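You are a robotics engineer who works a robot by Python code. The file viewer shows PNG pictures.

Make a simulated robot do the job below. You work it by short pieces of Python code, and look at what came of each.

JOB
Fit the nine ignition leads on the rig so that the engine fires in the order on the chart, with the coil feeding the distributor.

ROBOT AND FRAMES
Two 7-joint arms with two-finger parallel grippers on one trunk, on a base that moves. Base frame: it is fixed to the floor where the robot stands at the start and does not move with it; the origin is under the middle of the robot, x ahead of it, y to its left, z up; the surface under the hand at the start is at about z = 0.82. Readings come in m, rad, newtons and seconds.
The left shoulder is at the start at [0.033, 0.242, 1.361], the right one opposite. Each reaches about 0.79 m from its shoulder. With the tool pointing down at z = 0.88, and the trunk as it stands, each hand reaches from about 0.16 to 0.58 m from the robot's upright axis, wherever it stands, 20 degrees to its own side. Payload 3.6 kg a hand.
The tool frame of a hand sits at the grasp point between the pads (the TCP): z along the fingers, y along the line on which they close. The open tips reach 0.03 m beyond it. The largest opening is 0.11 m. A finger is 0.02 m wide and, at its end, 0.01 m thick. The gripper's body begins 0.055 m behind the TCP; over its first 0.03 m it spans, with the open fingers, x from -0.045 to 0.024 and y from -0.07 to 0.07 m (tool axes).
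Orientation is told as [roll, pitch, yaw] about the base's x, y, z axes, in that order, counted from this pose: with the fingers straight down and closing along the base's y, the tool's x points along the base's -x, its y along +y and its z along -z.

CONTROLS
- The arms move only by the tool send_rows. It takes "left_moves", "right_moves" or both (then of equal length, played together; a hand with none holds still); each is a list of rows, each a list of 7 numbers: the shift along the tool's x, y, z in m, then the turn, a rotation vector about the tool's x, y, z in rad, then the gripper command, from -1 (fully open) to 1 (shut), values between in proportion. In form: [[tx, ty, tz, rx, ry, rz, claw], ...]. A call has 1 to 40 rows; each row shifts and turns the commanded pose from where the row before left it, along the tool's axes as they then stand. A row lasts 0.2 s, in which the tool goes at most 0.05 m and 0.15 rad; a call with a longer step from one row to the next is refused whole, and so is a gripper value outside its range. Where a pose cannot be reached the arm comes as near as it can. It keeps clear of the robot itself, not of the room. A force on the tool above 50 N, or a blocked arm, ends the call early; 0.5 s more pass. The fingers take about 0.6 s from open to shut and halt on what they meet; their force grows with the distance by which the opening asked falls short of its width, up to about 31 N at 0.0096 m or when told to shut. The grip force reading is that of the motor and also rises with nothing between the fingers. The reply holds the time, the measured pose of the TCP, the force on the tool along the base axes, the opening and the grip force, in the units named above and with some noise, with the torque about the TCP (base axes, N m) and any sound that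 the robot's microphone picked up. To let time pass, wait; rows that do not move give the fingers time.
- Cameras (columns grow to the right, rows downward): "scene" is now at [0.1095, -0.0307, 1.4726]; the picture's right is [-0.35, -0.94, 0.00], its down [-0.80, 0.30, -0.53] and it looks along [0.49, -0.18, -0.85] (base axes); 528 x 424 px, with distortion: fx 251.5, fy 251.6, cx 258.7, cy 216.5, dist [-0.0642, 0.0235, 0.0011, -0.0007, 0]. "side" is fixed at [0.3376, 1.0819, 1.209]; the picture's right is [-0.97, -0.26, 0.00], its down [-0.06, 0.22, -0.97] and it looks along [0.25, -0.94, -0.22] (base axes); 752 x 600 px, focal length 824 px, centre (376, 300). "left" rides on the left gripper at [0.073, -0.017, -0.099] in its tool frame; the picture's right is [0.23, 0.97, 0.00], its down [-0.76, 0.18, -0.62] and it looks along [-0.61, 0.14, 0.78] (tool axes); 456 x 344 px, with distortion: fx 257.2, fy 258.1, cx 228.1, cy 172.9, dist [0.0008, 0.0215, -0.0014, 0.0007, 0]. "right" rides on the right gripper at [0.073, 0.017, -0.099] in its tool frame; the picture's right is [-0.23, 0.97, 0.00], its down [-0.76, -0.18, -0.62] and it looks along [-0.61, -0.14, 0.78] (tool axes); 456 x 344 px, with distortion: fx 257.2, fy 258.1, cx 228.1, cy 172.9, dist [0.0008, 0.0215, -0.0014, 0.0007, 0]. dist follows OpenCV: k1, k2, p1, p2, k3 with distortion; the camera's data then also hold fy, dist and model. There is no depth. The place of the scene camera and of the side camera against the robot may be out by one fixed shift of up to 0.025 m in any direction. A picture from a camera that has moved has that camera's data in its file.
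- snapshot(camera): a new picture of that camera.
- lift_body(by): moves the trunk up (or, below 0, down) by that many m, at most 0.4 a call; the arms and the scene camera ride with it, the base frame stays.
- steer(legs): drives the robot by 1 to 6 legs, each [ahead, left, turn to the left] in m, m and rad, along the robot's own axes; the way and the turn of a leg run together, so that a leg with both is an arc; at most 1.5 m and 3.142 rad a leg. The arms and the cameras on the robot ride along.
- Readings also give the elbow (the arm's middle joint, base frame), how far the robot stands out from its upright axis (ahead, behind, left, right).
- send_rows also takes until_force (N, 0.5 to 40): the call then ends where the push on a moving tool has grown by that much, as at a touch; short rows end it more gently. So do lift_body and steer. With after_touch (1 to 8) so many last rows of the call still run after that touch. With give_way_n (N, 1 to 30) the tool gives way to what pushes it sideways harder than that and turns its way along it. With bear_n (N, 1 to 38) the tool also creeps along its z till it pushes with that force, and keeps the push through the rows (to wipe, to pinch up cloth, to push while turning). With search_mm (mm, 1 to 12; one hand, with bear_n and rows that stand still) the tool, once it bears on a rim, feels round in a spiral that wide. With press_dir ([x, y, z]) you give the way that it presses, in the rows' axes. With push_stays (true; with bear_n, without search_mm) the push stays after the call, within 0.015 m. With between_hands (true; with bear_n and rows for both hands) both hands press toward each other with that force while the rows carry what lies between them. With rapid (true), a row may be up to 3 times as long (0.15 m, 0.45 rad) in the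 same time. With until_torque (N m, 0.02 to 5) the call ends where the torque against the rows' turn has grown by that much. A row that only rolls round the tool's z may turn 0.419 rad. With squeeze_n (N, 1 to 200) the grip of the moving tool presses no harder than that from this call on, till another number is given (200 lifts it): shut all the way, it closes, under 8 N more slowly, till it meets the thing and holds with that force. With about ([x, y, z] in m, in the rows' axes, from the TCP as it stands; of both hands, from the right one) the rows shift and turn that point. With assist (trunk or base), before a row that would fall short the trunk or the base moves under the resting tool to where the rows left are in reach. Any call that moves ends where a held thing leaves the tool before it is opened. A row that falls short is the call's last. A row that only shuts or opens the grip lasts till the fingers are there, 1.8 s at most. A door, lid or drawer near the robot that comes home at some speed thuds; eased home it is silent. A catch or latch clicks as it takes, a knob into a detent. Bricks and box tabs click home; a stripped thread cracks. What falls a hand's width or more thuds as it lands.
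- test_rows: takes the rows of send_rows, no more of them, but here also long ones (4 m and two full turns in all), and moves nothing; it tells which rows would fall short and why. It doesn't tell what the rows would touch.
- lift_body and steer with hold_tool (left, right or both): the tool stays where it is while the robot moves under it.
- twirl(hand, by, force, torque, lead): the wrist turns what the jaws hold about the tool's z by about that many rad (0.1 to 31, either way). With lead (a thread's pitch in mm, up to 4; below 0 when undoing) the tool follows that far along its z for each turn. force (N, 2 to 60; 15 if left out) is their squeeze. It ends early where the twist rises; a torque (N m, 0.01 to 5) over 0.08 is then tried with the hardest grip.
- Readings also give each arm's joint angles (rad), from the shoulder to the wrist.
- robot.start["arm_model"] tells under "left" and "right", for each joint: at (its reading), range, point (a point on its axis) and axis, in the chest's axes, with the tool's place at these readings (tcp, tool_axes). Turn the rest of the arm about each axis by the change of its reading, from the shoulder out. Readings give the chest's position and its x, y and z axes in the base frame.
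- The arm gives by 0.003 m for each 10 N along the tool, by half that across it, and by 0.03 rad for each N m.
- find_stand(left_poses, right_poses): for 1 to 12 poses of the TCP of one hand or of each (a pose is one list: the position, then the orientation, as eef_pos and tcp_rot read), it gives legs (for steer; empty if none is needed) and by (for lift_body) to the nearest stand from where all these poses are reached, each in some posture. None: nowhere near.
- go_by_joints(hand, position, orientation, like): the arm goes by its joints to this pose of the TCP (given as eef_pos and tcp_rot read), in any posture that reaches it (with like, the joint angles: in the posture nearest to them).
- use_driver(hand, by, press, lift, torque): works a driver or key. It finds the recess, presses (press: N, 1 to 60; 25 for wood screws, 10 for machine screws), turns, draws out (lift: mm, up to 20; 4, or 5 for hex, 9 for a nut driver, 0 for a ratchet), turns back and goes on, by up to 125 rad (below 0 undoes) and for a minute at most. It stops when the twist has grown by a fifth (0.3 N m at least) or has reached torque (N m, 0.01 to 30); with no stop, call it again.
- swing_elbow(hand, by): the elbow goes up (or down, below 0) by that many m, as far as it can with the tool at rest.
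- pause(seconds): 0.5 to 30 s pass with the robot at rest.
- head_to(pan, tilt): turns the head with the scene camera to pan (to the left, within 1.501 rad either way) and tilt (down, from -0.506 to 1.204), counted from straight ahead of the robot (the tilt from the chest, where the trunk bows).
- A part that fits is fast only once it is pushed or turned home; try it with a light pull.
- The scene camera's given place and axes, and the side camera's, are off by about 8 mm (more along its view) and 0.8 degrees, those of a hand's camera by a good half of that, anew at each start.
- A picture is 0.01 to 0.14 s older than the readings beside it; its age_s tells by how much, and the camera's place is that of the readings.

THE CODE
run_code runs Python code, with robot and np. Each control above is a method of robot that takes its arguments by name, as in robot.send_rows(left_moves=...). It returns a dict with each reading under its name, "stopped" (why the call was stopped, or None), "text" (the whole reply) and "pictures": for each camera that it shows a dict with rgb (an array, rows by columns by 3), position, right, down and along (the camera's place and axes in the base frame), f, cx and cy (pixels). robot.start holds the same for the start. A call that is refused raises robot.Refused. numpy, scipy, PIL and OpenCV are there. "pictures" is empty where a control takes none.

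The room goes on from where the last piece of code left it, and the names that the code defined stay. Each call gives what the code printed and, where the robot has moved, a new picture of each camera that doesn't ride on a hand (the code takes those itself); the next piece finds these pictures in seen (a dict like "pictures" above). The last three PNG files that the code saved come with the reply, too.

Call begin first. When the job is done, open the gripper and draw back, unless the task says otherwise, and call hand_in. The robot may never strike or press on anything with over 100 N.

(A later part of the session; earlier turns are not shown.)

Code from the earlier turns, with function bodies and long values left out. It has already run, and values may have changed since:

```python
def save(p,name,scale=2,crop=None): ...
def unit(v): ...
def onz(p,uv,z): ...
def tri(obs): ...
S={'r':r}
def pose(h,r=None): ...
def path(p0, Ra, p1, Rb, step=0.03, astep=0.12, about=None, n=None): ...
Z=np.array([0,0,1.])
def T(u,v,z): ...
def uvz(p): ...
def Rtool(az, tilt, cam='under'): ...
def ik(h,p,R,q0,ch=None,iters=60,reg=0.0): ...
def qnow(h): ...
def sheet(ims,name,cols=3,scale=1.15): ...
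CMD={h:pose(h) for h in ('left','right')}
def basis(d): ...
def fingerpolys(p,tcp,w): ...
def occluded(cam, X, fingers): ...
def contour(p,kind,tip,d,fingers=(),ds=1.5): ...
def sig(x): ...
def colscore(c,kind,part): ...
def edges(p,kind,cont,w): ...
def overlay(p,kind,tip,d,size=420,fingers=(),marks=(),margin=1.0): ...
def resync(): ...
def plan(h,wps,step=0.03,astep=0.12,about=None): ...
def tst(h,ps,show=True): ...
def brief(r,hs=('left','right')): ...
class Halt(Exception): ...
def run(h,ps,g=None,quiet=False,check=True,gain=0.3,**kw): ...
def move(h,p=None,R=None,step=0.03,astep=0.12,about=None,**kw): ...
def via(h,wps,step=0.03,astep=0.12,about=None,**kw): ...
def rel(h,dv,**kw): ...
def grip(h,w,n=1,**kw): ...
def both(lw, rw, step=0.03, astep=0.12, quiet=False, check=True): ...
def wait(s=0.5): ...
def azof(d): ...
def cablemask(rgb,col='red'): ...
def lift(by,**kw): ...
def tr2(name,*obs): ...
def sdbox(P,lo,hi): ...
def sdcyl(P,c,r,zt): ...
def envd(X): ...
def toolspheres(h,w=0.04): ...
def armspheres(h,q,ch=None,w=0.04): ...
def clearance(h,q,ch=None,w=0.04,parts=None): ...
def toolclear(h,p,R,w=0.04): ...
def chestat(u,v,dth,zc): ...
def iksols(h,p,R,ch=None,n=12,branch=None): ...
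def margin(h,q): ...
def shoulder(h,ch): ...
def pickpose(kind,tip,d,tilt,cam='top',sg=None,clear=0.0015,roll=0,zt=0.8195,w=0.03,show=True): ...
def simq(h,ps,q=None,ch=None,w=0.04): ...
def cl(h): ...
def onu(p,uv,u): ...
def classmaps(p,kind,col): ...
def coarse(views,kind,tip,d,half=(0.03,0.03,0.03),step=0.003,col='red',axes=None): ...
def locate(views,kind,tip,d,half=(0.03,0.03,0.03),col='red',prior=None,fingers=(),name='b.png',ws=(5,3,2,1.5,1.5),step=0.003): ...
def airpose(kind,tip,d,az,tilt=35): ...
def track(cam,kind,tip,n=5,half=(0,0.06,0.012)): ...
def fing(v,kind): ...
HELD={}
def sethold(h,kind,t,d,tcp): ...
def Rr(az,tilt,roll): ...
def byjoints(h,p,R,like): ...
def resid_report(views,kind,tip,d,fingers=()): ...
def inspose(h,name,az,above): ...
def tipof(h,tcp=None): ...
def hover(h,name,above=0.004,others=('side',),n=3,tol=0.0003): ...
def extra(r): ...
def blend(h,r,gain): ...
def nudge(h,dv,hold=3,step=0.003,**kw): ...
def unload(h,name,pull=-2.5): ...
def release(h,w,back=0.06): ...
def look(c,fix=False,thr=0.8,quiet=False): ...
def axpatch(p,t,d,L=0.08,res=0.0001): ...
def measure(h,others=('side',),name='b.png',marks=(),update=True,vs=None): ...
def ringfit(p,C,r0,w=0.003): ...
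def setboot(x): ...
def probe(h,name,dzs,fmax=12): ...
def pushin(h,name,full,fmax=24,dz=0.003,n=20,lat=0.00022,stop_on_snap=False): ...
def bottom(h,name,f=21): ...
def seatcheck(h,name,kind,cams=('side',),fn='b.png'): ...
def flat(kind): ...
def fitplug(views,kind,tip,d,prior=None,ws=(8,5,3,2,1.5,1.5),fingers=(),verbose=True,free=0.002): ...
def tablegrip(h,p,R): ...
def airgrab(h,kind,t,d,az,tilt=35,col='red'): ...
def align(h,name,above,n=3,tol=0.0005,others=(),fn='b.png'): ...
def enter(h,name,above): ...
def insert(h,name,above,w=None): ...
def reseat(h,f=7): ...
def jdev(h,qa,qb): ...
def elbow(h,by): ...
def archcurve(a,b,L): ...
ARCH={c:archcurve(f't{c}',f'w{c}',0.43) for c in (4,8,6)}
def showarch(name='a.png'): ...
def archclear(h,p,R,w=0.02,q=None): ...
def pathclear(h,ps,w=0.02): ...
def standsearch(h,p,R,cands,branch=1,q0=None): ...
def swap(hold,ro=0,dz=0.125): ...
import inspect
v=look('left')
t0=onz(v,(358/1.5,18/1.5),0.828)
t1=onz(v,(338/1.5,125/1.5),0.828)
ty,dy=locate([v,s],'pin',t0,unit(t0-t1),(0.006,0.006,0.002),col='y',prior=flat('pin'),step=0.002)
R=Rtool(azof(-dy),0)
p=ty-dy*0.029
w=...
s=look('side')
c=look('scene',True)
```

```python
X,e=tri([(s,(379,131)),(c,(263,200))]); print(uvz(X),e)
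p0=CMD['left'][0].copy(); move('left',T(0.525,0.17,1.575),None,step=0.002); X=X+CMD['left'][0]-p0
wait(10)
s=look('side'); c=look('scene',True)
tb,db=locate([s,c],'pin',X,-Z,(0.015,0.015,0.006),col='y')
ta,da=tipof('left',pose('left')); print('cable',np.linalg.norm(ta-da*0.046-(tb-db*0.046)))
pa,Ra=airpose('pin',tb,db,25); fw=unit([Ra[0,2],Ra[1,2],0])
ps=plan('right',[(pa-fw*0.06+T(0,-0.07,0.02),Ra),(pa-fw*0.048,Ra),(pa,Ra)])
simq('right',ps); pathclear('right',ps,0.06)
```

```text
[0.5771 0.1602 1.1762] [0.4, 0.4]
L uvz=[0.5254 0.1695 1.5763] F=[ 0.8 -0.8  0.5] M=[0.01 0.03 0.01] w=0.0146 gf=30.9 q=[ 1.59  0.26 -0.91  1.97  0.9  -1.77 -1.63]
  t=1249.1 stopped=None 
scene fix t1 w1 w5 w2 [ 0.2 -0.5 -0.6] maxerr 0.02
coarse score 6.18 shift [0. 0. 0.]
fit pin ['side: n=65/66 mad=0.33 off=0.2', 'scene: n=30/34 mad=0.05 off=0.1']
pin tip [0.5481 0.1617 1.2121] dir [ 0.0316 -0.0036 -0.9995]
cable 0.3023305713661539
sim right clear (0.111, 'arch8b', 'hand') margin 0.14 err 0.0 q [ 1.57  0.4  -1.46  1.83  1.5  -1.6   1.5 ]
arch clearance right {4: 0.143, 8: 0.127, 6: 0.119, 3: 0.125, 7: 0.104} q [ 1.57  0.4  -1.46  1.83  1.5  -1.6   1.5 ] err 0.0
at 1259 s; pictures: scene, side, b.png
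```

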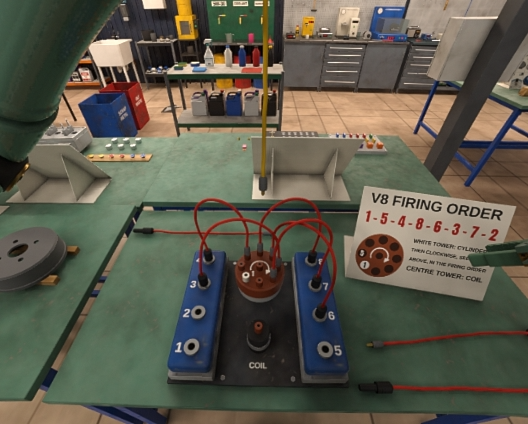

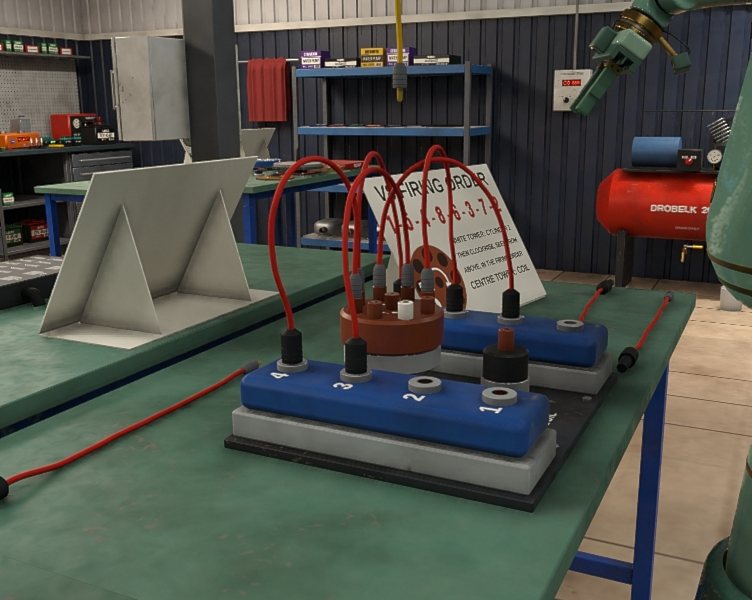

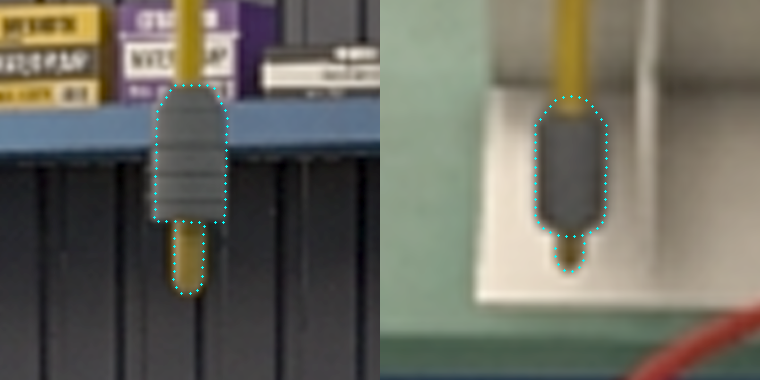

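```python
move('right',T(0.44,-0.12,1.30),Rtool(25,35),quiet=True)
airgrab('right','pin',tb,db,25,col='y')
LENK={'pin':0.046,'boot':0.08}
def rear(h,ps):
    t,d=tipof(h,ps); return t-d*LENK[HELD[h][0]],d
def sim2(lw,rw,step=0.02,astep=0.1,ch=None,verbose=True):
    c=dict(CMD); q={h:qnow(h) for h in c}
    for a,b in zip(lw,rw):
        tg={h:(c[h][0] if x[0] is None else x[0],c[h][1] if x[1] is None else x[1]) for h,x in (('left',a),('right',b))}
        n=max(len(path(*c[h],*tg[h],step,astep)) for h in tg); P={h:path(*c[h],*tg[h],n=n) for h in tg}
        dm=9;mm=9;er=0;sp=0;ac={h:9 for h in tg};ob=(9,)
        for i in range(n):
            Xs={}
            for h in tg:
                q[h],e1,e2=ik(h,*P[h][i],q[h],ch); er=max(er,e1); mm=min(mm,margin(h,q[h])); X,r,_=armspheres(h,q[h],ch,0.02)
                X=np.vstack([X,P[h][i][0]+P[h][i][1][:,2]*0.018]); r=np.r_[r,0.016]; Xs[h]=(X,r)
                ac[h]=min(ac[h],min((np.linalg.norm(X[:,None]-A[None],axis=2)-r[:,None]).min()-0.0035 for A in ARCH.values()))
            (A,ra),(B,rb)=Xs['left'],Xs['right']; dm=min(dm,(np.linalg.norm(A[:,None]-B[None],axis=2)-ra[:,None]-rb[None]).min())
            if len(HELD)==2: sp=max(sp,np.linalg.norm(rear('left',P['left'][i])[0]-rear('right',P['right'][i])[0]))
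        spe=np.linalg.norm(rear('left',tg['left'])[0]-rear('right',tg['right'])[0]) if len(HELD)==2 else 0
        print(f'arms {dm:.3f} margin {mm:.2f} err {er:.4f} span max {sp:.3f} end {spe:.3f} arch L {ac["left"]:.3f} R {ac["right"]:.3f}',*( [q['left'].round(1),q['right'].round(1)] if verbose else []))
        c=tg
lw=[(T(0.52,0.25,1.52),Rr(-30,85,150)),(T(0.53,0.26,1.40),Rr(-35,80,90)),(T(0.53,0.20,1.29),Rr(-35,70,30)),(T(0.525,0.18,1.265),Rr(-35,70,0))]
rw=[(T(0.54,0.09,1.31),Rr(20,55,-25)),(T(0.55,0.05,1.42),Rr(20,78,-95)),(T(0.58,0.13,1.53),Rr(20,88,-160)),(T(0.59,0.17,1.545),Rr(20,90,-180))]
sim2(lw,rw)
```

```text
right no fix
fit pin ['right: n=94/101 mad=0.20 off=3.1', 'side: n=64/66 mad=0.40 off=0.0']
pin tip [0.5477 0.1633 1.2124] dir [ 0.0276  0.0088 -0.9996]
R uvz=[0.535  0.1579 1.2624] F=[-0.5 -0.4 -0.5] M=[-0.01 -0.02 -0.02] w=0.0149 gf=31.1 q=[ 1.53  0.4  -1.42  1.83  1.49 -1.62  1.5 ]
  t=1268.4 stopped=None 
right no fix
in hand right ('pin', array([0.0176, 0.    , 0.0475]), array([ 0.5738, -0.0024,  0.819 ])) angle 35.0
fit pin ['right: n=66/95 mad=0.17 off=2.0', 'side: n=42/44 mad=0.42 off=0.3']
in hand right ('pin', array([0.0174, 0.0006, 0.0484]), array([0.5854, 0.0018, 0.8108])) angle 35.8
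arms 0.068 margin 0.35 err 0.0000 span max 0.283 end 0.235 arch L 0.327 R 0.095 [ 1.3  0.5 -0.7  2.2  1.1 -1.6 -1.4] [ 1.5  0.7 -1.4  2.1  1.2 -1.5  1.2]
arms 0.156 margin 0.29 err 0.0002 span max 0.223 end 0.173 arch L 0.223 R 0.131 [ 0.8  0.4 -0.5  2.2  1.  -1.4 -0.8] [ 1.8  0.9 -1.5  2.2  0.8 -1.2  0. ]
arms 0.134 margin 0.29 err 0.0002 span max 0.233 end 0.233 arch L 0.122 R 0.223 [ 0.5  0.  -0.4  2.1  0.8 -1.6 -0. ] [ 2.1  0.5 -1.7  1.9  0.8 -1.2 -0.9]
arms 0.153 margin 0.25 err 0.0002 span max 0.269 end 0.269 arch L 0.101 R 0.310 [ 0.4 -0.2 -0.4  2.1  0.7 -1.5  0.3] [ 2.2  0.4 -1.8  1.8  0.8 -1.1 -1.1]
at 1269 s; pictures: scene, side, b.png
```

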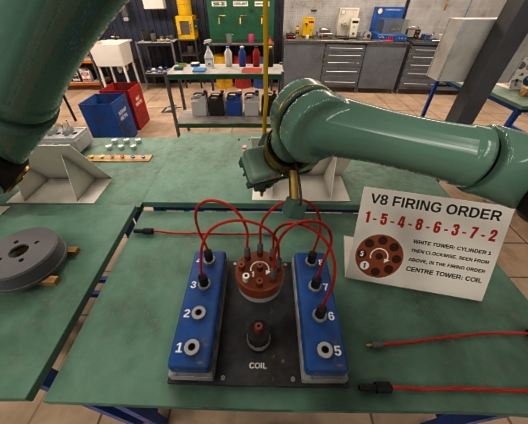

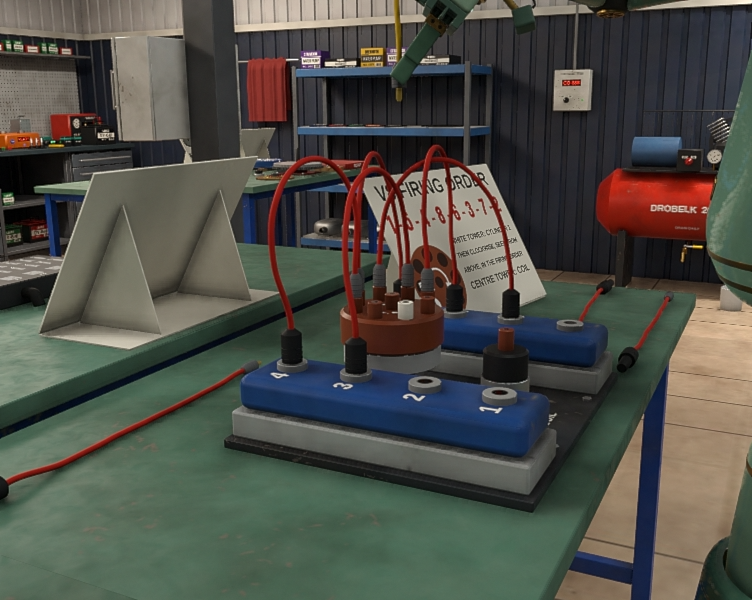

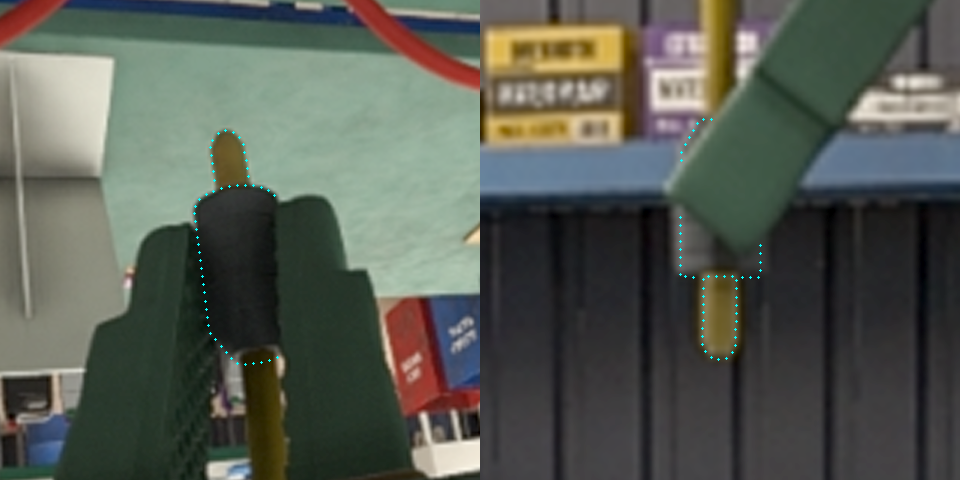

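```python
lw[3]=(T(0.525,0.18,1.275),Rr(-35,70,0))
both(lw[:2],rw[:2],step=0.015,astep=0.08)
c1=look('scene')
both(lw[2:],rw[2:],step=0.015,astep=0.08)
c2=look('scene'); s=look('side')
sheet([c1['rgb'],c2['rgb']],'a.png',2,1.3)
```

```text
L uvz=[0.529  0.2597 1.4002] F=[1.1 0.4 0.5] M=[ 0.02 -0.04 -0.01] w=0.0146 gf=31.1 q=[ 0.83  0.43 -0.46  2.22  1.01 -1.43 -0.78]
R uvz=[0.5491 0.0503 1.4193] F=[-0.3 -0.8 -0.7] M=[-0.02  0.04  0.01] w=0.0149 gf=30.8 q=[ 1.77  0.85 -1.52  2.2   0.83 -1.23  0.04]
  t=1274.1 stopped=None 
L uvz=[0.5246 0.1797 1.2745] F=[-0.6  0.3 -1.2] M=[ 0.02 -0.01 -0.03] w=0.0146 gf=30.9 q=[ 0.41 -0.17 -0.35  2.12  0.69 -1.58  0.32]
R uvz=[0.5906 0.1686 1.5462] F=[ 0.4 -0.2  0.8] M=[ 0.01  0.01 -0.01] w=0.0148 gf=31.0 q=[ 2.19  0.4  -1.79  1.8   0.8  -1.14 -1.16]
  t=1278.9 stopped=None
at 1279 s; pictures: scene, side, a.png
```

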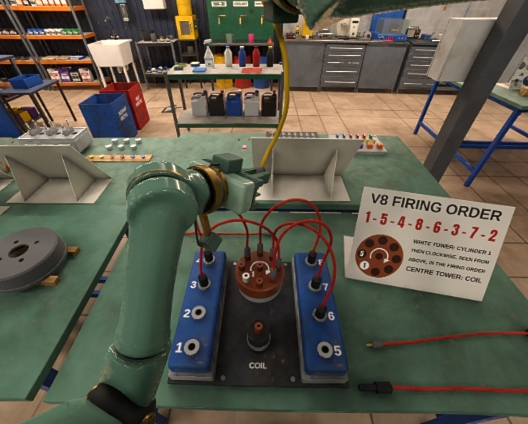

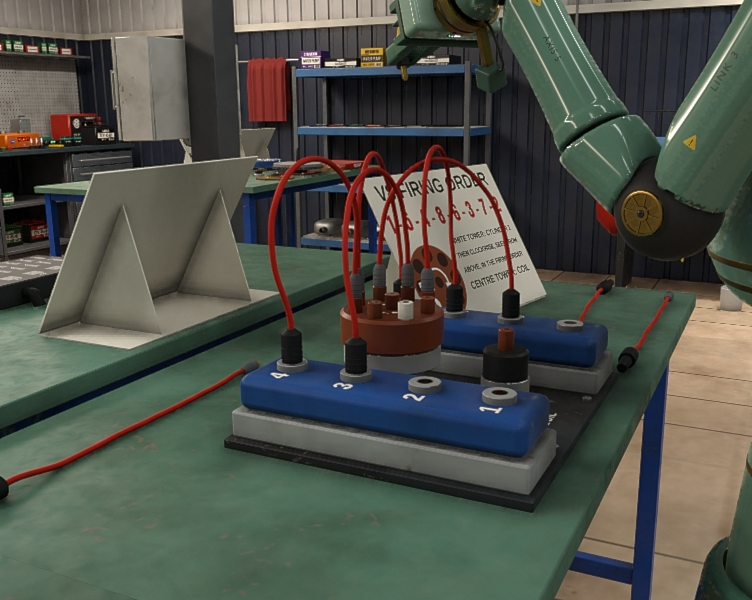

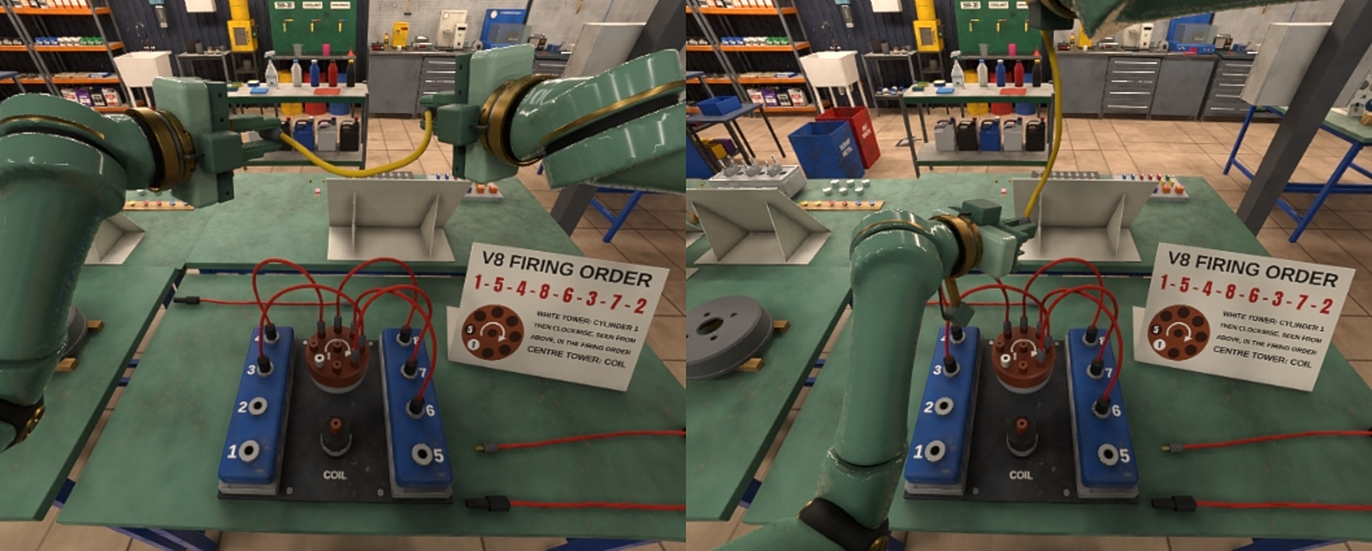

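```python
grip('left',0.06,3,quiet=True); HELD.pop('left')
rel('left',-CMD['left'][1][:,2]*0.075,step=0.015,quiet=True)
w=[(T(0.46,0.27,1.29),Rtool(-20,38))]
simq('left',plan('left',w)); via('left',w)
move('right',T(0.585,0.17,1.565),None,step=0.002)
print('elbow',uvz(S['r']['left_elbow']) if 'left_elbow' in S['r'] else [k for k in S['r'] if 'elb' in k])
wait(12)
s=look('side'); c=look('scene',True)
save(s,'a.png',1.2); save(c,'b.png',1.6)
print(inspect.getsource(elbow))
```

```text
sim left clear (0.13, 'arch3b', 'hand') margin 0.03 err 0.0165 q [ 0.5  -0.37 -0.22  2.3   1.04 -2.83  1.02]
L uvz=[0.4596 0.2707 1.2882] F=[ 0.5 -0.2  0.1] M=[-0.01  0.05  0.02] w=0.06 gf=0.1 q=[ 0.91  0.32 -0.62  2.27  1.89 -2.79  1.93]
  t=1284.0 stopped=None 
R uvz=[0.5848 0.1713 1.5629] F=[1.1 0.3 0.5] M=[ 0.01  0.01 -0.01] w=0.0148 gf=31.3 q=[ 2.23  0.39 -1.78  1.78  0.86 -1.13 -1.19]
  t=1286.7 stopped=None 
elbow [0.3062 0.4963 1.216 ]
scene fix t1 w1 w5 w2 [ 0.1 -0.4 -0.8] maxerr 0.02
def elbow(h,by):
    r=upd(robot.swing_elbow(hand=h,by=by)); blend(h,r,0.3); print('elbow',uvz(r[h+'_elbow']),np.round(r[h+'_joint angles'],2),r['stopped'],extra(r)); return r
at 1299 s; pictures: scene, side, a.png, b.png
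```

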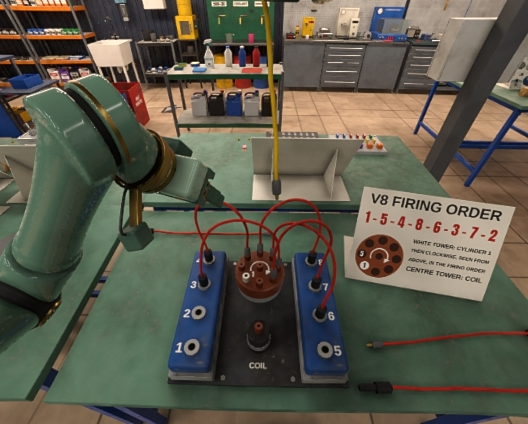

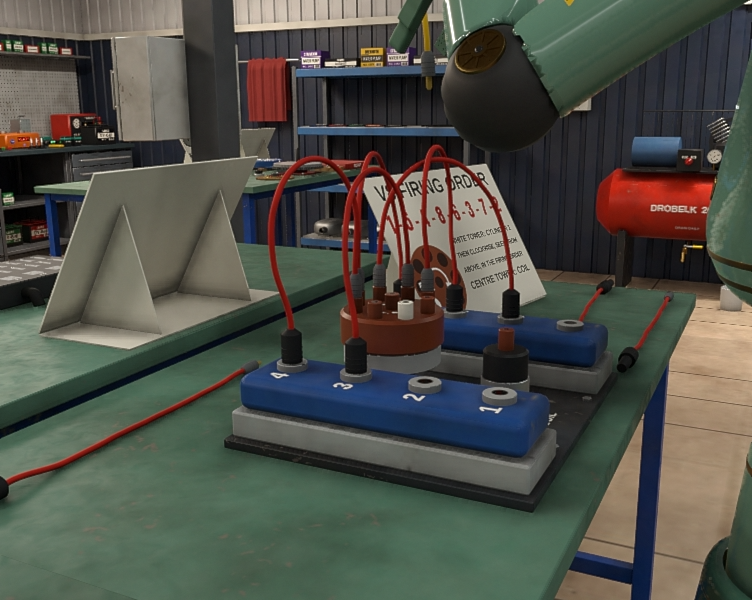

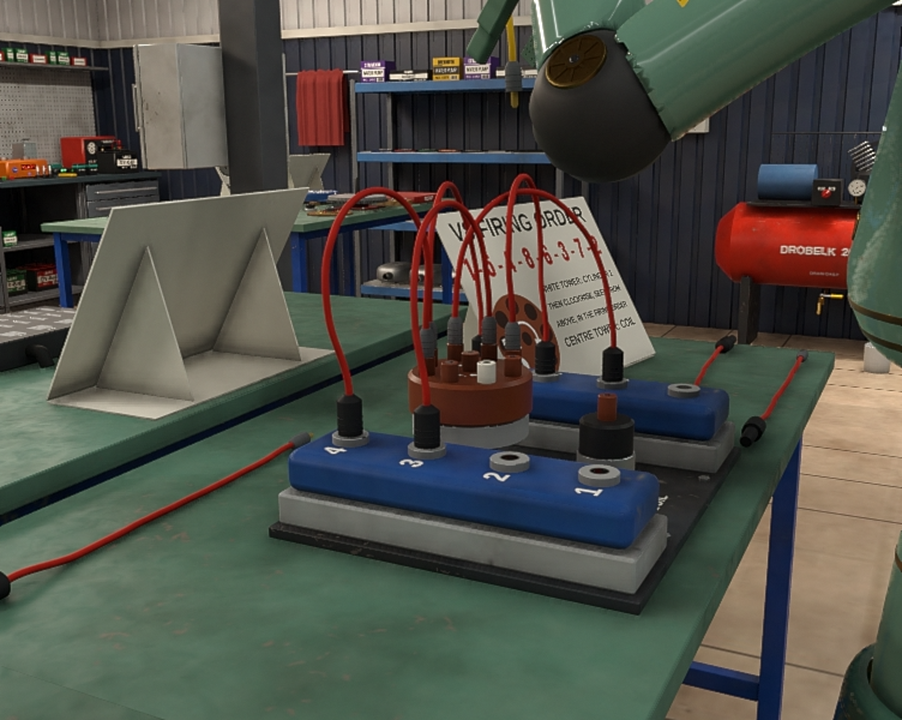

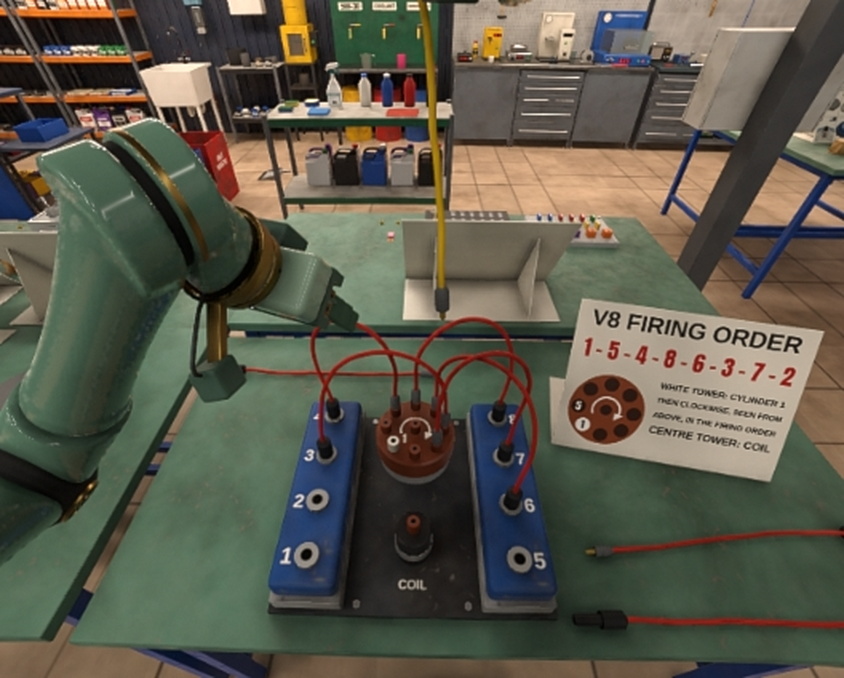

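```python
elbow('left',0.14)
s=look('side'); c=look('scene',True)
X,e=tri([(s,(429,90)),(c,(277,200))]); print(uvz(X),e)
tb,db=locate([s,c],'pin',X,-Z,(0.012,0.012,0.006),col='y')
pa,Ra=airpose('pin',tb,db,-25); fw=unit([Ra[0,2],Ra[1,2],0])
lw=[(pa-fw*0.06+T(0,0.07,0.02),Ra),(pa-fw*0.048,Ra),(pa,Ra)]
sim2(lw,[(None,None)]*3)
```

```text
elbow [0.3184 0.5838 1.3573] [ 1.41  0.68 -1.2   2.27  1.63 -1.94  1.74] None 
scene fix t1 w1 w5 w2 [ 0.1 -0.4 -0.7] maxerr 0.03
[0.5201 0.134  1.2255] [0.1, 0.1]
coarse score 6.11 shift [0.003 0.003 0.   ]
fit pin ['side: n=63/67 mad=0.29 off=0.5', 'scene: n=32/37 mad=0.12 off=0.3']
pin tip [0.5204 0.1354 1.226 ] dir [-0.0269 -0.0655 -0.9975]
arms 0.111 margin 0.28 err 0.0000 span max 0.000 end 0.000 arch L 0.139 R 0.352 [ 1.4  0.6 -1.2  2.2  1.7 -1.9  1.6] [ 2.2  0.4 -1.8  1.8  0.8 -1.1 -1.2]
arms 0.066 margin 0.35 err 0.0000 span max 0.000 end 0.000 arch L 0.111 R 0.352 [ 1.4  0.4 -1.2  2.   1.6 -1.9  1.7] [ 2.2  0.4 -1.8  1.8  0.8 -1.1 -1.2]
arms 0.048 margin 0.55 err 0.0000 span max 0.000 end 0.000 arch L 0.092 R 0.352 [ 1.4  0.3 -1.2  1.8  1.5 -1.8  1.6] [ 2.2  0.4 -1.8  1.8  0.8 -1.1 -1.2]
at 1300 s; pictures: scene, side, b.png
```

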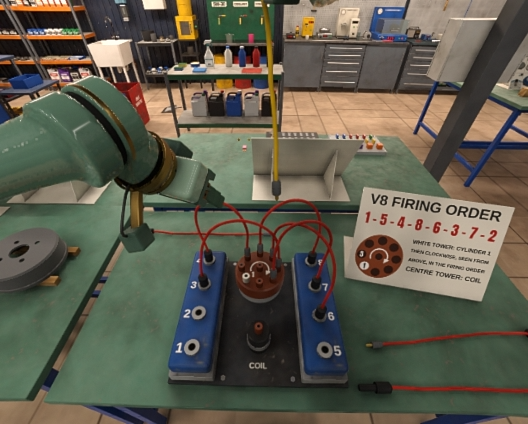

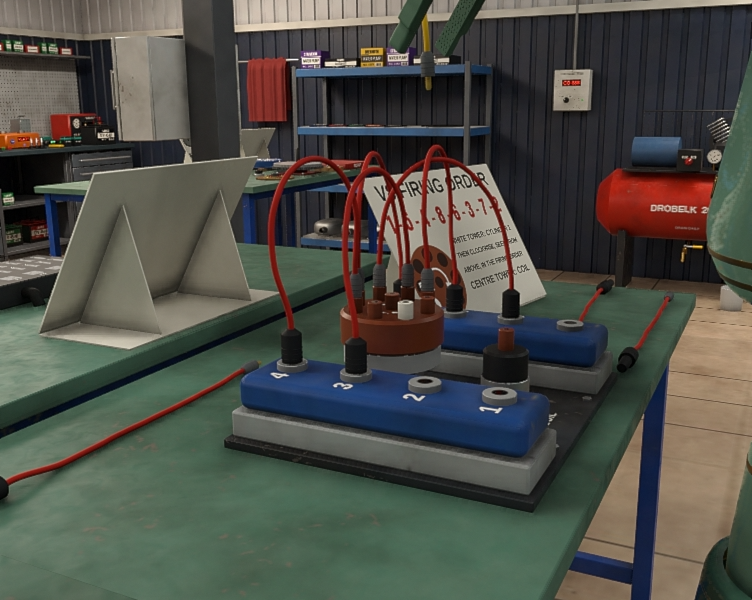

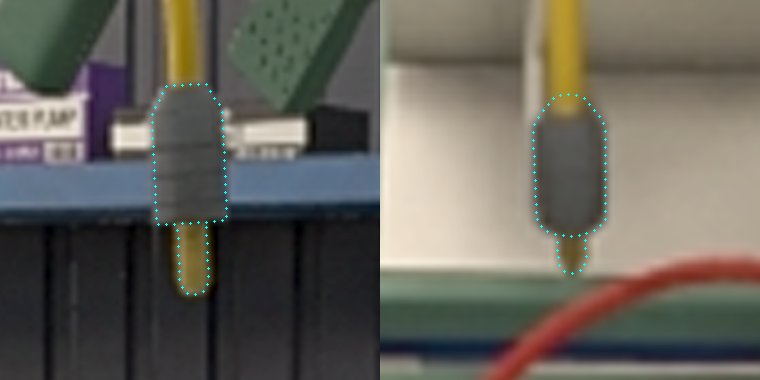

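```python
airgrab('left','pin',tb,db,-35,col='y'); print(HELD)
for az in (-70,-60,-50,-40,-30,-20,-10):
    p,R=inspose('left','tc',az,-0.016); p2,_=inspose('left','tc',az,0.012)
    print(az,uvz(p),archclear('left',p,R,0.02),archclear('left',p2,R,0.02))
```

```text
left no fix
fit pin ['left: n=98/109 mad=0.19 off=3.3', 'side: n=41/66 mad=0.38 off=0.4']
pin tip [0.5205 0.136  1.2266] dir [ 0.0088 -0.0987 -0.9951]
L uvz=[0.5094 0.1483 1.2764] F=[-0.7 -0.1 -0.6] M=[0.02 0.   0.02] w=0.0148 gf=31.3 q=[ 1.33  0.34 -1.14  1.87  1.51 -1.73  1.34]
  t=1306.1 stopped=None 
left no fix
in hand left ('pin', array([0.0173, 0.    , 0.0478]), array([0.5695, 0.0052, 0.822 ])) angle 34.7
fit pin ['left: n=79/110 mad=0.18 off=-0.1', 'side: n=42/44 mad=0.26 off=0.1']
in hand left ('pin', array([0.0171, 0.0001, 0.0489]), array([0.5824, 0.0014, 0.8129])) angle 35.6
{'right': ('pin', array([0.0174, 0.0006, 0.0484]), array([0.5854, 0.0018, 0.8108])), 'left': ('pin', array([0.0171, 0.0001, 0.0489]), array([0.5824, 0.0014, 0.8129]))}
-70 [0.5516 0.1811 1.0035] {4: 0.002, 8: 0.036, 6: 0.056, 3: -0.028, 7: 0.035} {4: -0.005, 8: 0.036, 6: 0.057, 3: -0.03, 7: 0.034}
-60 [0.5493 0.1801 1.0035] {4: 0.009, 8: 0.041, 6: 0.059, 3: -0.011, 7: 0.027} {4: 0.003, 8: 0.041, 6: 0.06, 3: -0.016, 7: 0.028}
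-50 [0.5472 0.1786 1.0035] {4: 0.017, 8: 0.046, 6: 0.062, 3: 0.004, 7: 0.019} {4: 0.012, 8: 0.046, 6: 0.062, 3: -0.003, 7: 0.023}
-40 [0.5454 0.1768 1.0035] {4: 0.025, 8: 0.05, 6: 0.062, 3: 0.019, 7: 0.011} {4: 0.021, 8: 0.05, 6: 0.061, 3: -0.003, 7: 0.015}
-30 [0.544  0.1747 1.0035] {4: 0.033, 8: 0.054, 6: 0.059, 3: 0.018, 7: 0.004} {4: 0.031, 8: 0.054, 6: 0.052, 3: -0.007, 7: 0.007}
-20 [0.5429 0.1724 1.0035] {4: 0.039, 8: 0.057, 6: 0.054, 3: 0.02, 7: -0.002} {4: 0.038, 8: 0.057, 6: 0.043, 3: -0.004, 7: -0.001}
-10 [0.5423 0.17   1.0035] {4: 0.043, 8: 0.06, 6: 0.046, 3: 0.021, 7: -0.004} {4: 0.042, 8: 0.06, 6: 0.033, 3: 0.005, 7: -0.008}
at 1307 s; pictures: scene, side, b.png
```

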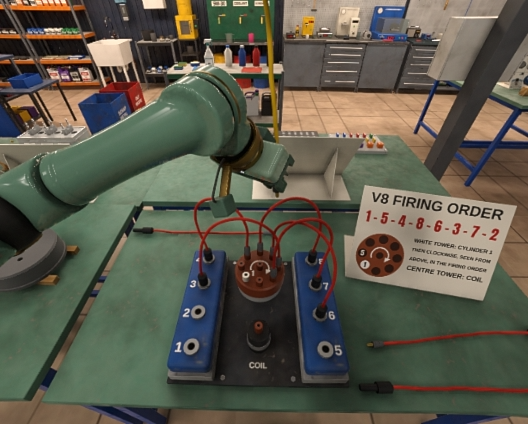

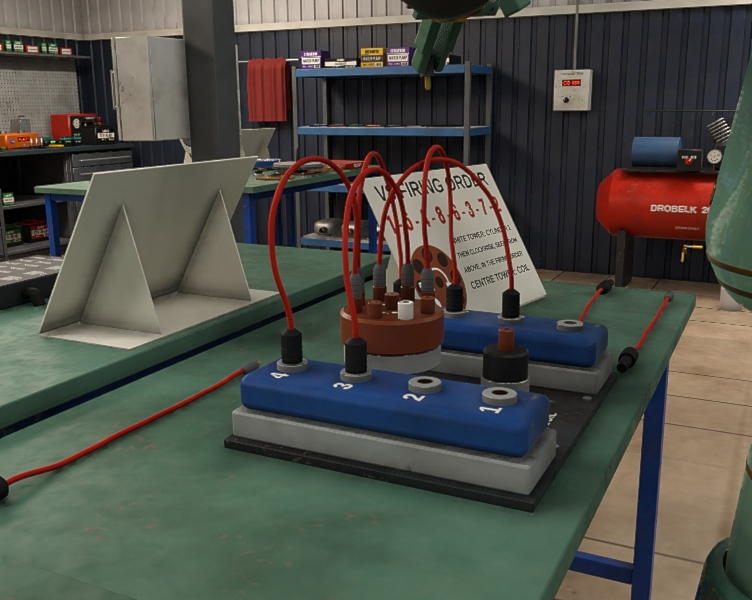

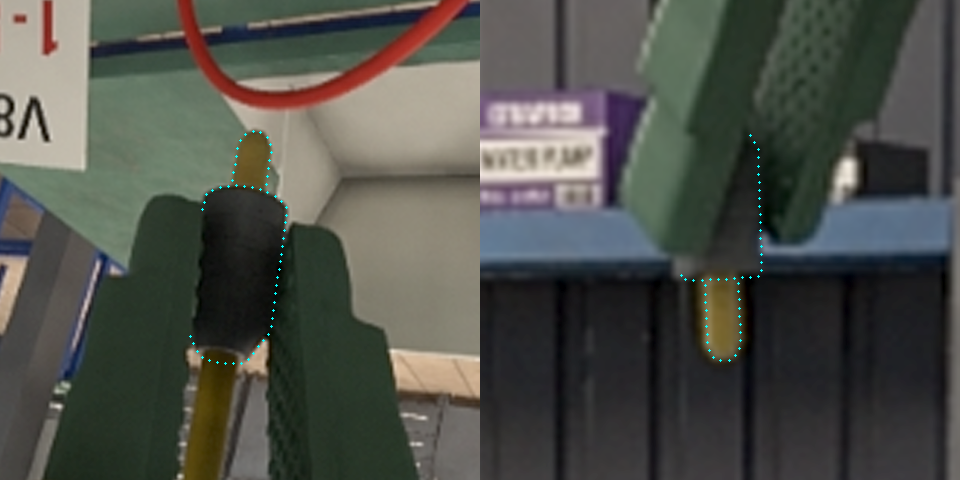

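```python
AZ=-32
ph,Rh=inspose('left','tc',AZ,0.012); fw=unit([Rh[0,2],Rh[1,2],0])
lw=[(ph-fw*0.085+Z*0.17,Rh),(ph-fw*0.075+Z*0.045,Rh),(ph-fw*0.03+Z*0.008,Rh),(ph,Rh)]
rw=[(T(0.565,0.16,1.45),Rr(45,90,-180)),(T(0.565,0.15,1.325),Rr(55,90,-180)),(T(0.565,0.165,1.28),Rr(55,90,-180)),(T(0.565,0.175,1.265),Rr(55,90,-180))]
sim2(lw,rw)
ps,_=inspose('left','tc',AZ,-0.018)
print(np.linalg.norm(rear('left',(ps,Rh))[0]-rear('right',rw[-1])[0]))
```

```text
arms 0.060 margin 0.39 err 0.0000 span max 0.287 end 0.262 arch L 0.057 R 0.237 [ 1.2  0.6 -1.2  2.1  1.4 -1.7  1.4] [ 1.9  0.7 -1.7  2.   0.2 -0.6 -1.3]
arms 0.112 margin 0.40 err 0.0000 span max 0.262 end 0.260 arch L 0.040 R 0.113 [ 0.9  0.5 -1.3  2.   1.  -1.5  1.2] [ 1.4  0.7 -1.5  1.9 -0.3 -0.2 -1.3]
arms 0.074 margin 0.64 err 0.0003 span max 0.251 end 0.238 arch L -0.003 R 0.068 [ 0.9  0.4 -1.3  1.7  0.9 -1.3  1.1] [ 1.2  0.7 -1.5  1.8 -0.4 -0.2 -1.3]
arms 0.041 margin 0.71 err 0.0001 span max 0.233 end 0.229 arch L -0.010 R 0.053 [ 0.9  0.3 -1.3  1.5  0.9 -1.2  1. ] [ 1.2  0.6 -1.4  1.8 -0.5 -0.2 -1.3]
0.25860622133962313
at 1307 s; pictures: none, as the robot has not moved
```

```python
for az,tl,ro in ((30,80,-180),(35,75,-160),(40,70,-150),(25,85,-160)):
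    print(az,tl,ro)
    rw=[(T(0.565,0.15,1.45),Rr(az,tl+5,ro)),(T(0.565,0.14,1.325),Rr(az,tl,ro)),(T(0.57,0.15,1.28),Rr(az,tl,ro)),(T(0.575,0.155,1.262),Rr(az,tl,ro))]
    sim2(lw,rw); print(uvz(rear('right',rw[-1])[1]),np.linalg.norm(rear('left',(ps,Rh))[0]-rear('right',rw[-1])[0]))
```

```text
30 80 -180
arms 0.060 margin 0.39 err 0.0000 span max 0.287 end 0.264 arch L 0.057 R 0.246 [ 1.2  0.6 -1.2  2.1  1.4 -1.7  1.4] [ 2.1  0.6 -1.8  2.   0.6 -1.  -1.2]
arms 0.099 margin 0.40 err 0.0000 span max 0.264 end 0.262 arch L 0.040 R 0.130 [ 0.9  0.5 -1.3  2.   1.  -1.5  1.2] [ 1.8  0.6 -1.9  2.1  0.3 -1.  -1.1]
arms 0.058 margin 0.48 err 0.0000 span max 0.253 end 0.239 arch L -0.003 R 0.084 [ 0.9  0.4 -1.3  1.7  0.9 -1.3  1.1] [ 1.7  0.5 -1.9  2.   0.2 -1.1 -1. ]
arms 0.030 margin 0.54 err 0.0002 span max 0.232 end 0.225 arch L -0.010 R 0.065 [ 0.9  0.3 -1.3  1.5  0.9 -1.2  1. ] [ 1.6  0.5 -1.9  2.   0.2 -1.  -1. ]
[0.7804 0.4485 0.4357] 0.2544002390480397
35 75 -160
arms 0.063 margin 0.39 err 0.0000 span max 0.286 end 0.262 arch L 0.057 R 0.239 [ 1.2  0.6 -1.2  2.1  1.4 -1.7  1.4] [ 2.   0.6 -1.7  2.   0.7 -0.8 -1.1]
arms 0.110 margin 0.40 err 0.0000 span max 0.262 end 0.260 arch L 0.040 R 0.124 [ 0.9  0.5 -1.3  2.   1.  -1.5  1.2] [ 1.8  0.6 -1.8  2.   0.5 -0.9 -1. ]
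arms 0.073 margin 0.50 err 0.0000 span max 0.252 end 0.238 arch L -0.003 R 0.078 [ 0.9  0.4 -1.3  1.7  0.9 -1.3  1.1] [ 1.6  0.6 -1.8  2.   0.3 -0.9 -1. ]
arms 0.046 margin 0.56 err 0.0002 span max 0.231 end 0.224 arch L -0.010 R 0.059 [ 0.9  0.3 -1.3  1.5  0.9 -1.2  1. ] [ 1.6  0.6 -1.8  1.9  0.3 -0.9 -1. ]
[0.8738 0.3654 0.3209] 0.253659311796051
40 70 -150
arms 0.064 margin 0.39 err 0.0000 span max 0.287 end 0.261 arch L 0.057 R 0.243 [ 1.2  0.6 -1.2  2.1  1.4 -1.7  1.4] [ 2.   0.6 -1.7  1.9  1.  -0.7 -1.2]
arms 0.125 margin 0.40 err 0.0000 span max 0.261 end 0.259 arch L 0.040 R 0.128 [ 0.9  0.5 -1.3  2.   1.  -1.5  1.2] [ 1.8  0.7 -1.8  2.   0.7 -0.7 -1.1]
arms 0.088 margin 0.54 err 0.0000 span max 0.251 end 0.237 arch L -0.003 R 0.082 [ 0.9  0.4 -1.3  1.7  0.9 -1.3  1.1] [ 1.6  0.6 -1.8  1.9  0.5 -0.7 -1.1]
arms 0.062 margin 0.59 err 0.0002 span max 0.230 end 0.223 arch L -0.010 R 0.063 [ 0.9  0.3 -1.3  1.5  0.9 -1.2  1. ] [ 1.6  0.6 -1.7  1.9  0.5 -0.7 -1.1]
[0.9053 0.3756 0.1982] 0.25334518088188057
25 85 -160
arms 0.060 margin 0.39 err 0.0000 span max 0.287 end 0.265 arch L 0.057 R 0.224 [ 1.2  0.6 -1.2  2.1  1.4 -1.7  1.4] [ 1.9  0.6 -1.7  2.   0.5 -1.2 -0.8]
arms 0.089 margin 0.40 err 0.0000 span max 0.264 end 0.262 arch L 0.040 R 0.109 [ 0.9  0.5 -1.3  2.   1.  -1.5  1.2] [ 1.7  0.6 -1.8  2.1  0.3 -1.2 -0.7]
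arms 0.051 margin 0.47 err 0.0000 span max 0.254 end 0.240 arch L -0.003 R 0.063 [ 0.9  0.4 -1.3  1.7  0.9 -1.3  1.1] [ 1.6  0.5 -1.9  2.   0.2 -1.2 -0.6]
arms 0.024 margin 0.54 err 0.0002 span max 0.233 end 0.226 arch L -0.010 R 0.045 [ 0.9  0.3 -1.3  1.5  0.9 -1.2  1. ] [ 1.6  0.5 -1.9  1.9  0.1 -1.2 -0.6]
[0.8607 0.1786 0.4767] 0.2555675261222477
at 1307 s; pictures: none, as the robot has not moved
```

```python
az,tl,ro=35,78,-170
rw=[(T(0.565,0.15,1.45),Rr(az,tl+5,ro)),(T(0.565,0.14,1.325),Rr(az,tl,ro)),(T(0.57,0.15,1.28),Rr(az,tl,ro)),(T(0.575,0.155,1.262),Rr(az,tl,ro))]
both(lw[:2],rw[:2],step=0.015,astep=0.08)
save(look('side'),'a.png',1.2); save(look('left'),'b.png',1.4)
```

```text
L uvz=[0.4806 0.2156 1.077 ] F=[-0.3  0.4 -0.7] M=[-0.01 -0.01  0.  ] w=0.0148 gf=30.8 q=[ 0.93  0.53 -1.31  1.95  0.99 -1.45  1.22]
R uvz=[0.5666 0.1397 1.326 ] F=[ 0.   0.  -0.5] M=[0.01 0.   0.  ] w=0.0148 gf=31.5 q=[ 1.75  0.65 -1.82  2.04  0.36 -0.87 -1.11]
  t=1310.6 stopped=None
at 1311 s; pictures: scene, side, a.png, b.png
```

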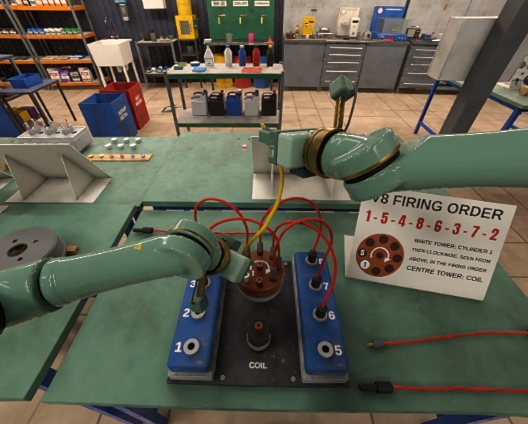

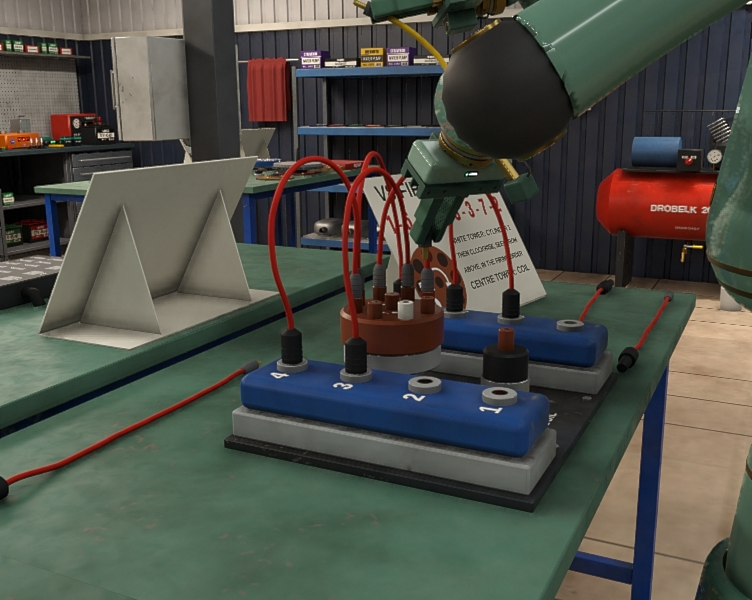

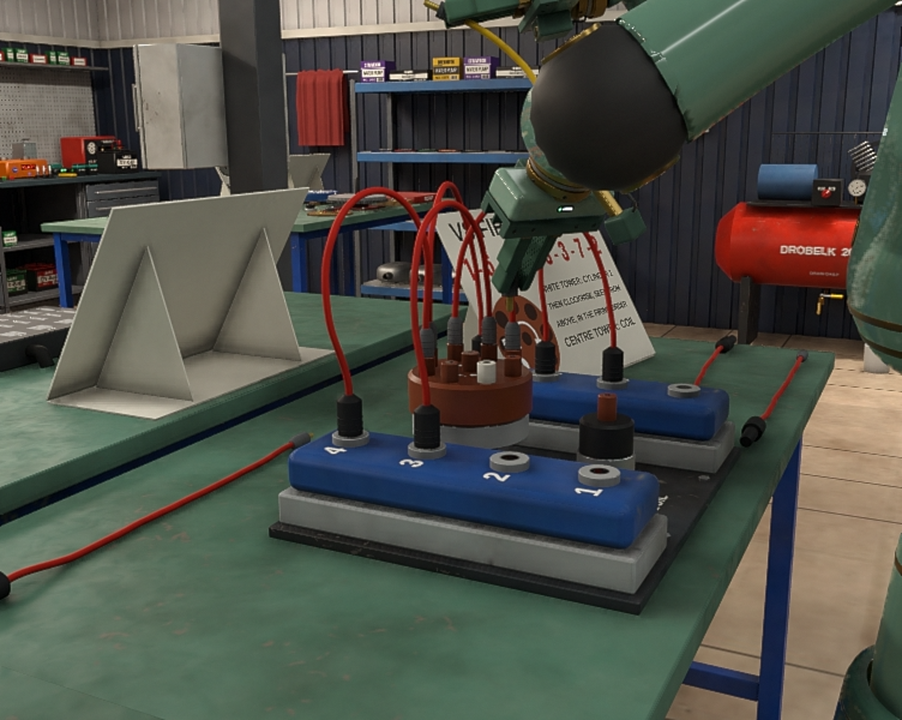

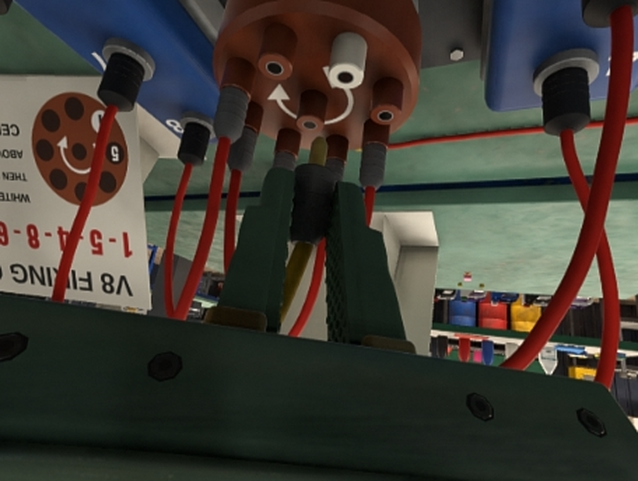

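```python
both(lw[2:],rw[2:],step=0.006,astep=0.08)
align('left','tc',0.012,others=('side',))
```

```text
L uvz=[0.5433 0.1751 1.0338] F=[ 1.2  0.2 -0.4] M=[-0.01 -0.02  0.03] w=0.0148 gf=31.3 q=[ 0.94  0.33 -1.32  1.55  0.93 -1.24  1.02]
R uvz=[0.5769 0.1548 1.2619] F=[ 0.7 -0.2  0.2] M=[-0.03  0.04  0.01] w=0.0148 gf=31.2 q=[ 1.57  0.58 -1.81  1.94  0.17 -0.87 -1.06]
  t=1314.2 stopped=None 
left fix t1 t5 tc [-0.4 -0.8 -1.5] maxerr 0.1
fit pin ['left: n=67/110 mad=0.16 off=1.5', 'side: n=28/37 mad=0.16 off=-0.1']
in hand left ('pin', array([0.0163, 0.0003, 0.0507]), array([ 0.582 , -0.0006,  0.8132])) angle 35.6
 -> err mm [-0.44 -0.25  0.17] tilt 0.29
left fix t1 t5 tc [-0.4 -0.8 -1.5] maxerr 0.11
fit pin ['left: n=76/109 mad=0.18 off=1.3', 'side: n=30/37 mad=0.18 off=-0.1']
in hand left ('pin', array([0.0162, 0.0003, 0.0509]), array([ 0.5814, -0.0018,  0.8136])) angle 35.5
 -> err mm [-0.62  0.12  0.19] tilt 0.25
left fix t1 t5 tc [-0.4 -0.8 -1.4] maxerr 0.08
fit pin ['left: n=76/109 mad=0.15 off=0.9', 'side: n=31/37 mad=0.25 off=-0.1']
in hand left ('pin', array([0.0164, 0.0002, 0.0507]), array([ 0.5895, -0.0039,  0.8078])) angle 36.1
 -> err mm [-0.06  0.12 -0.06] tilt 0.83
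at 1321 s; pictures: scene, side, b.png
```

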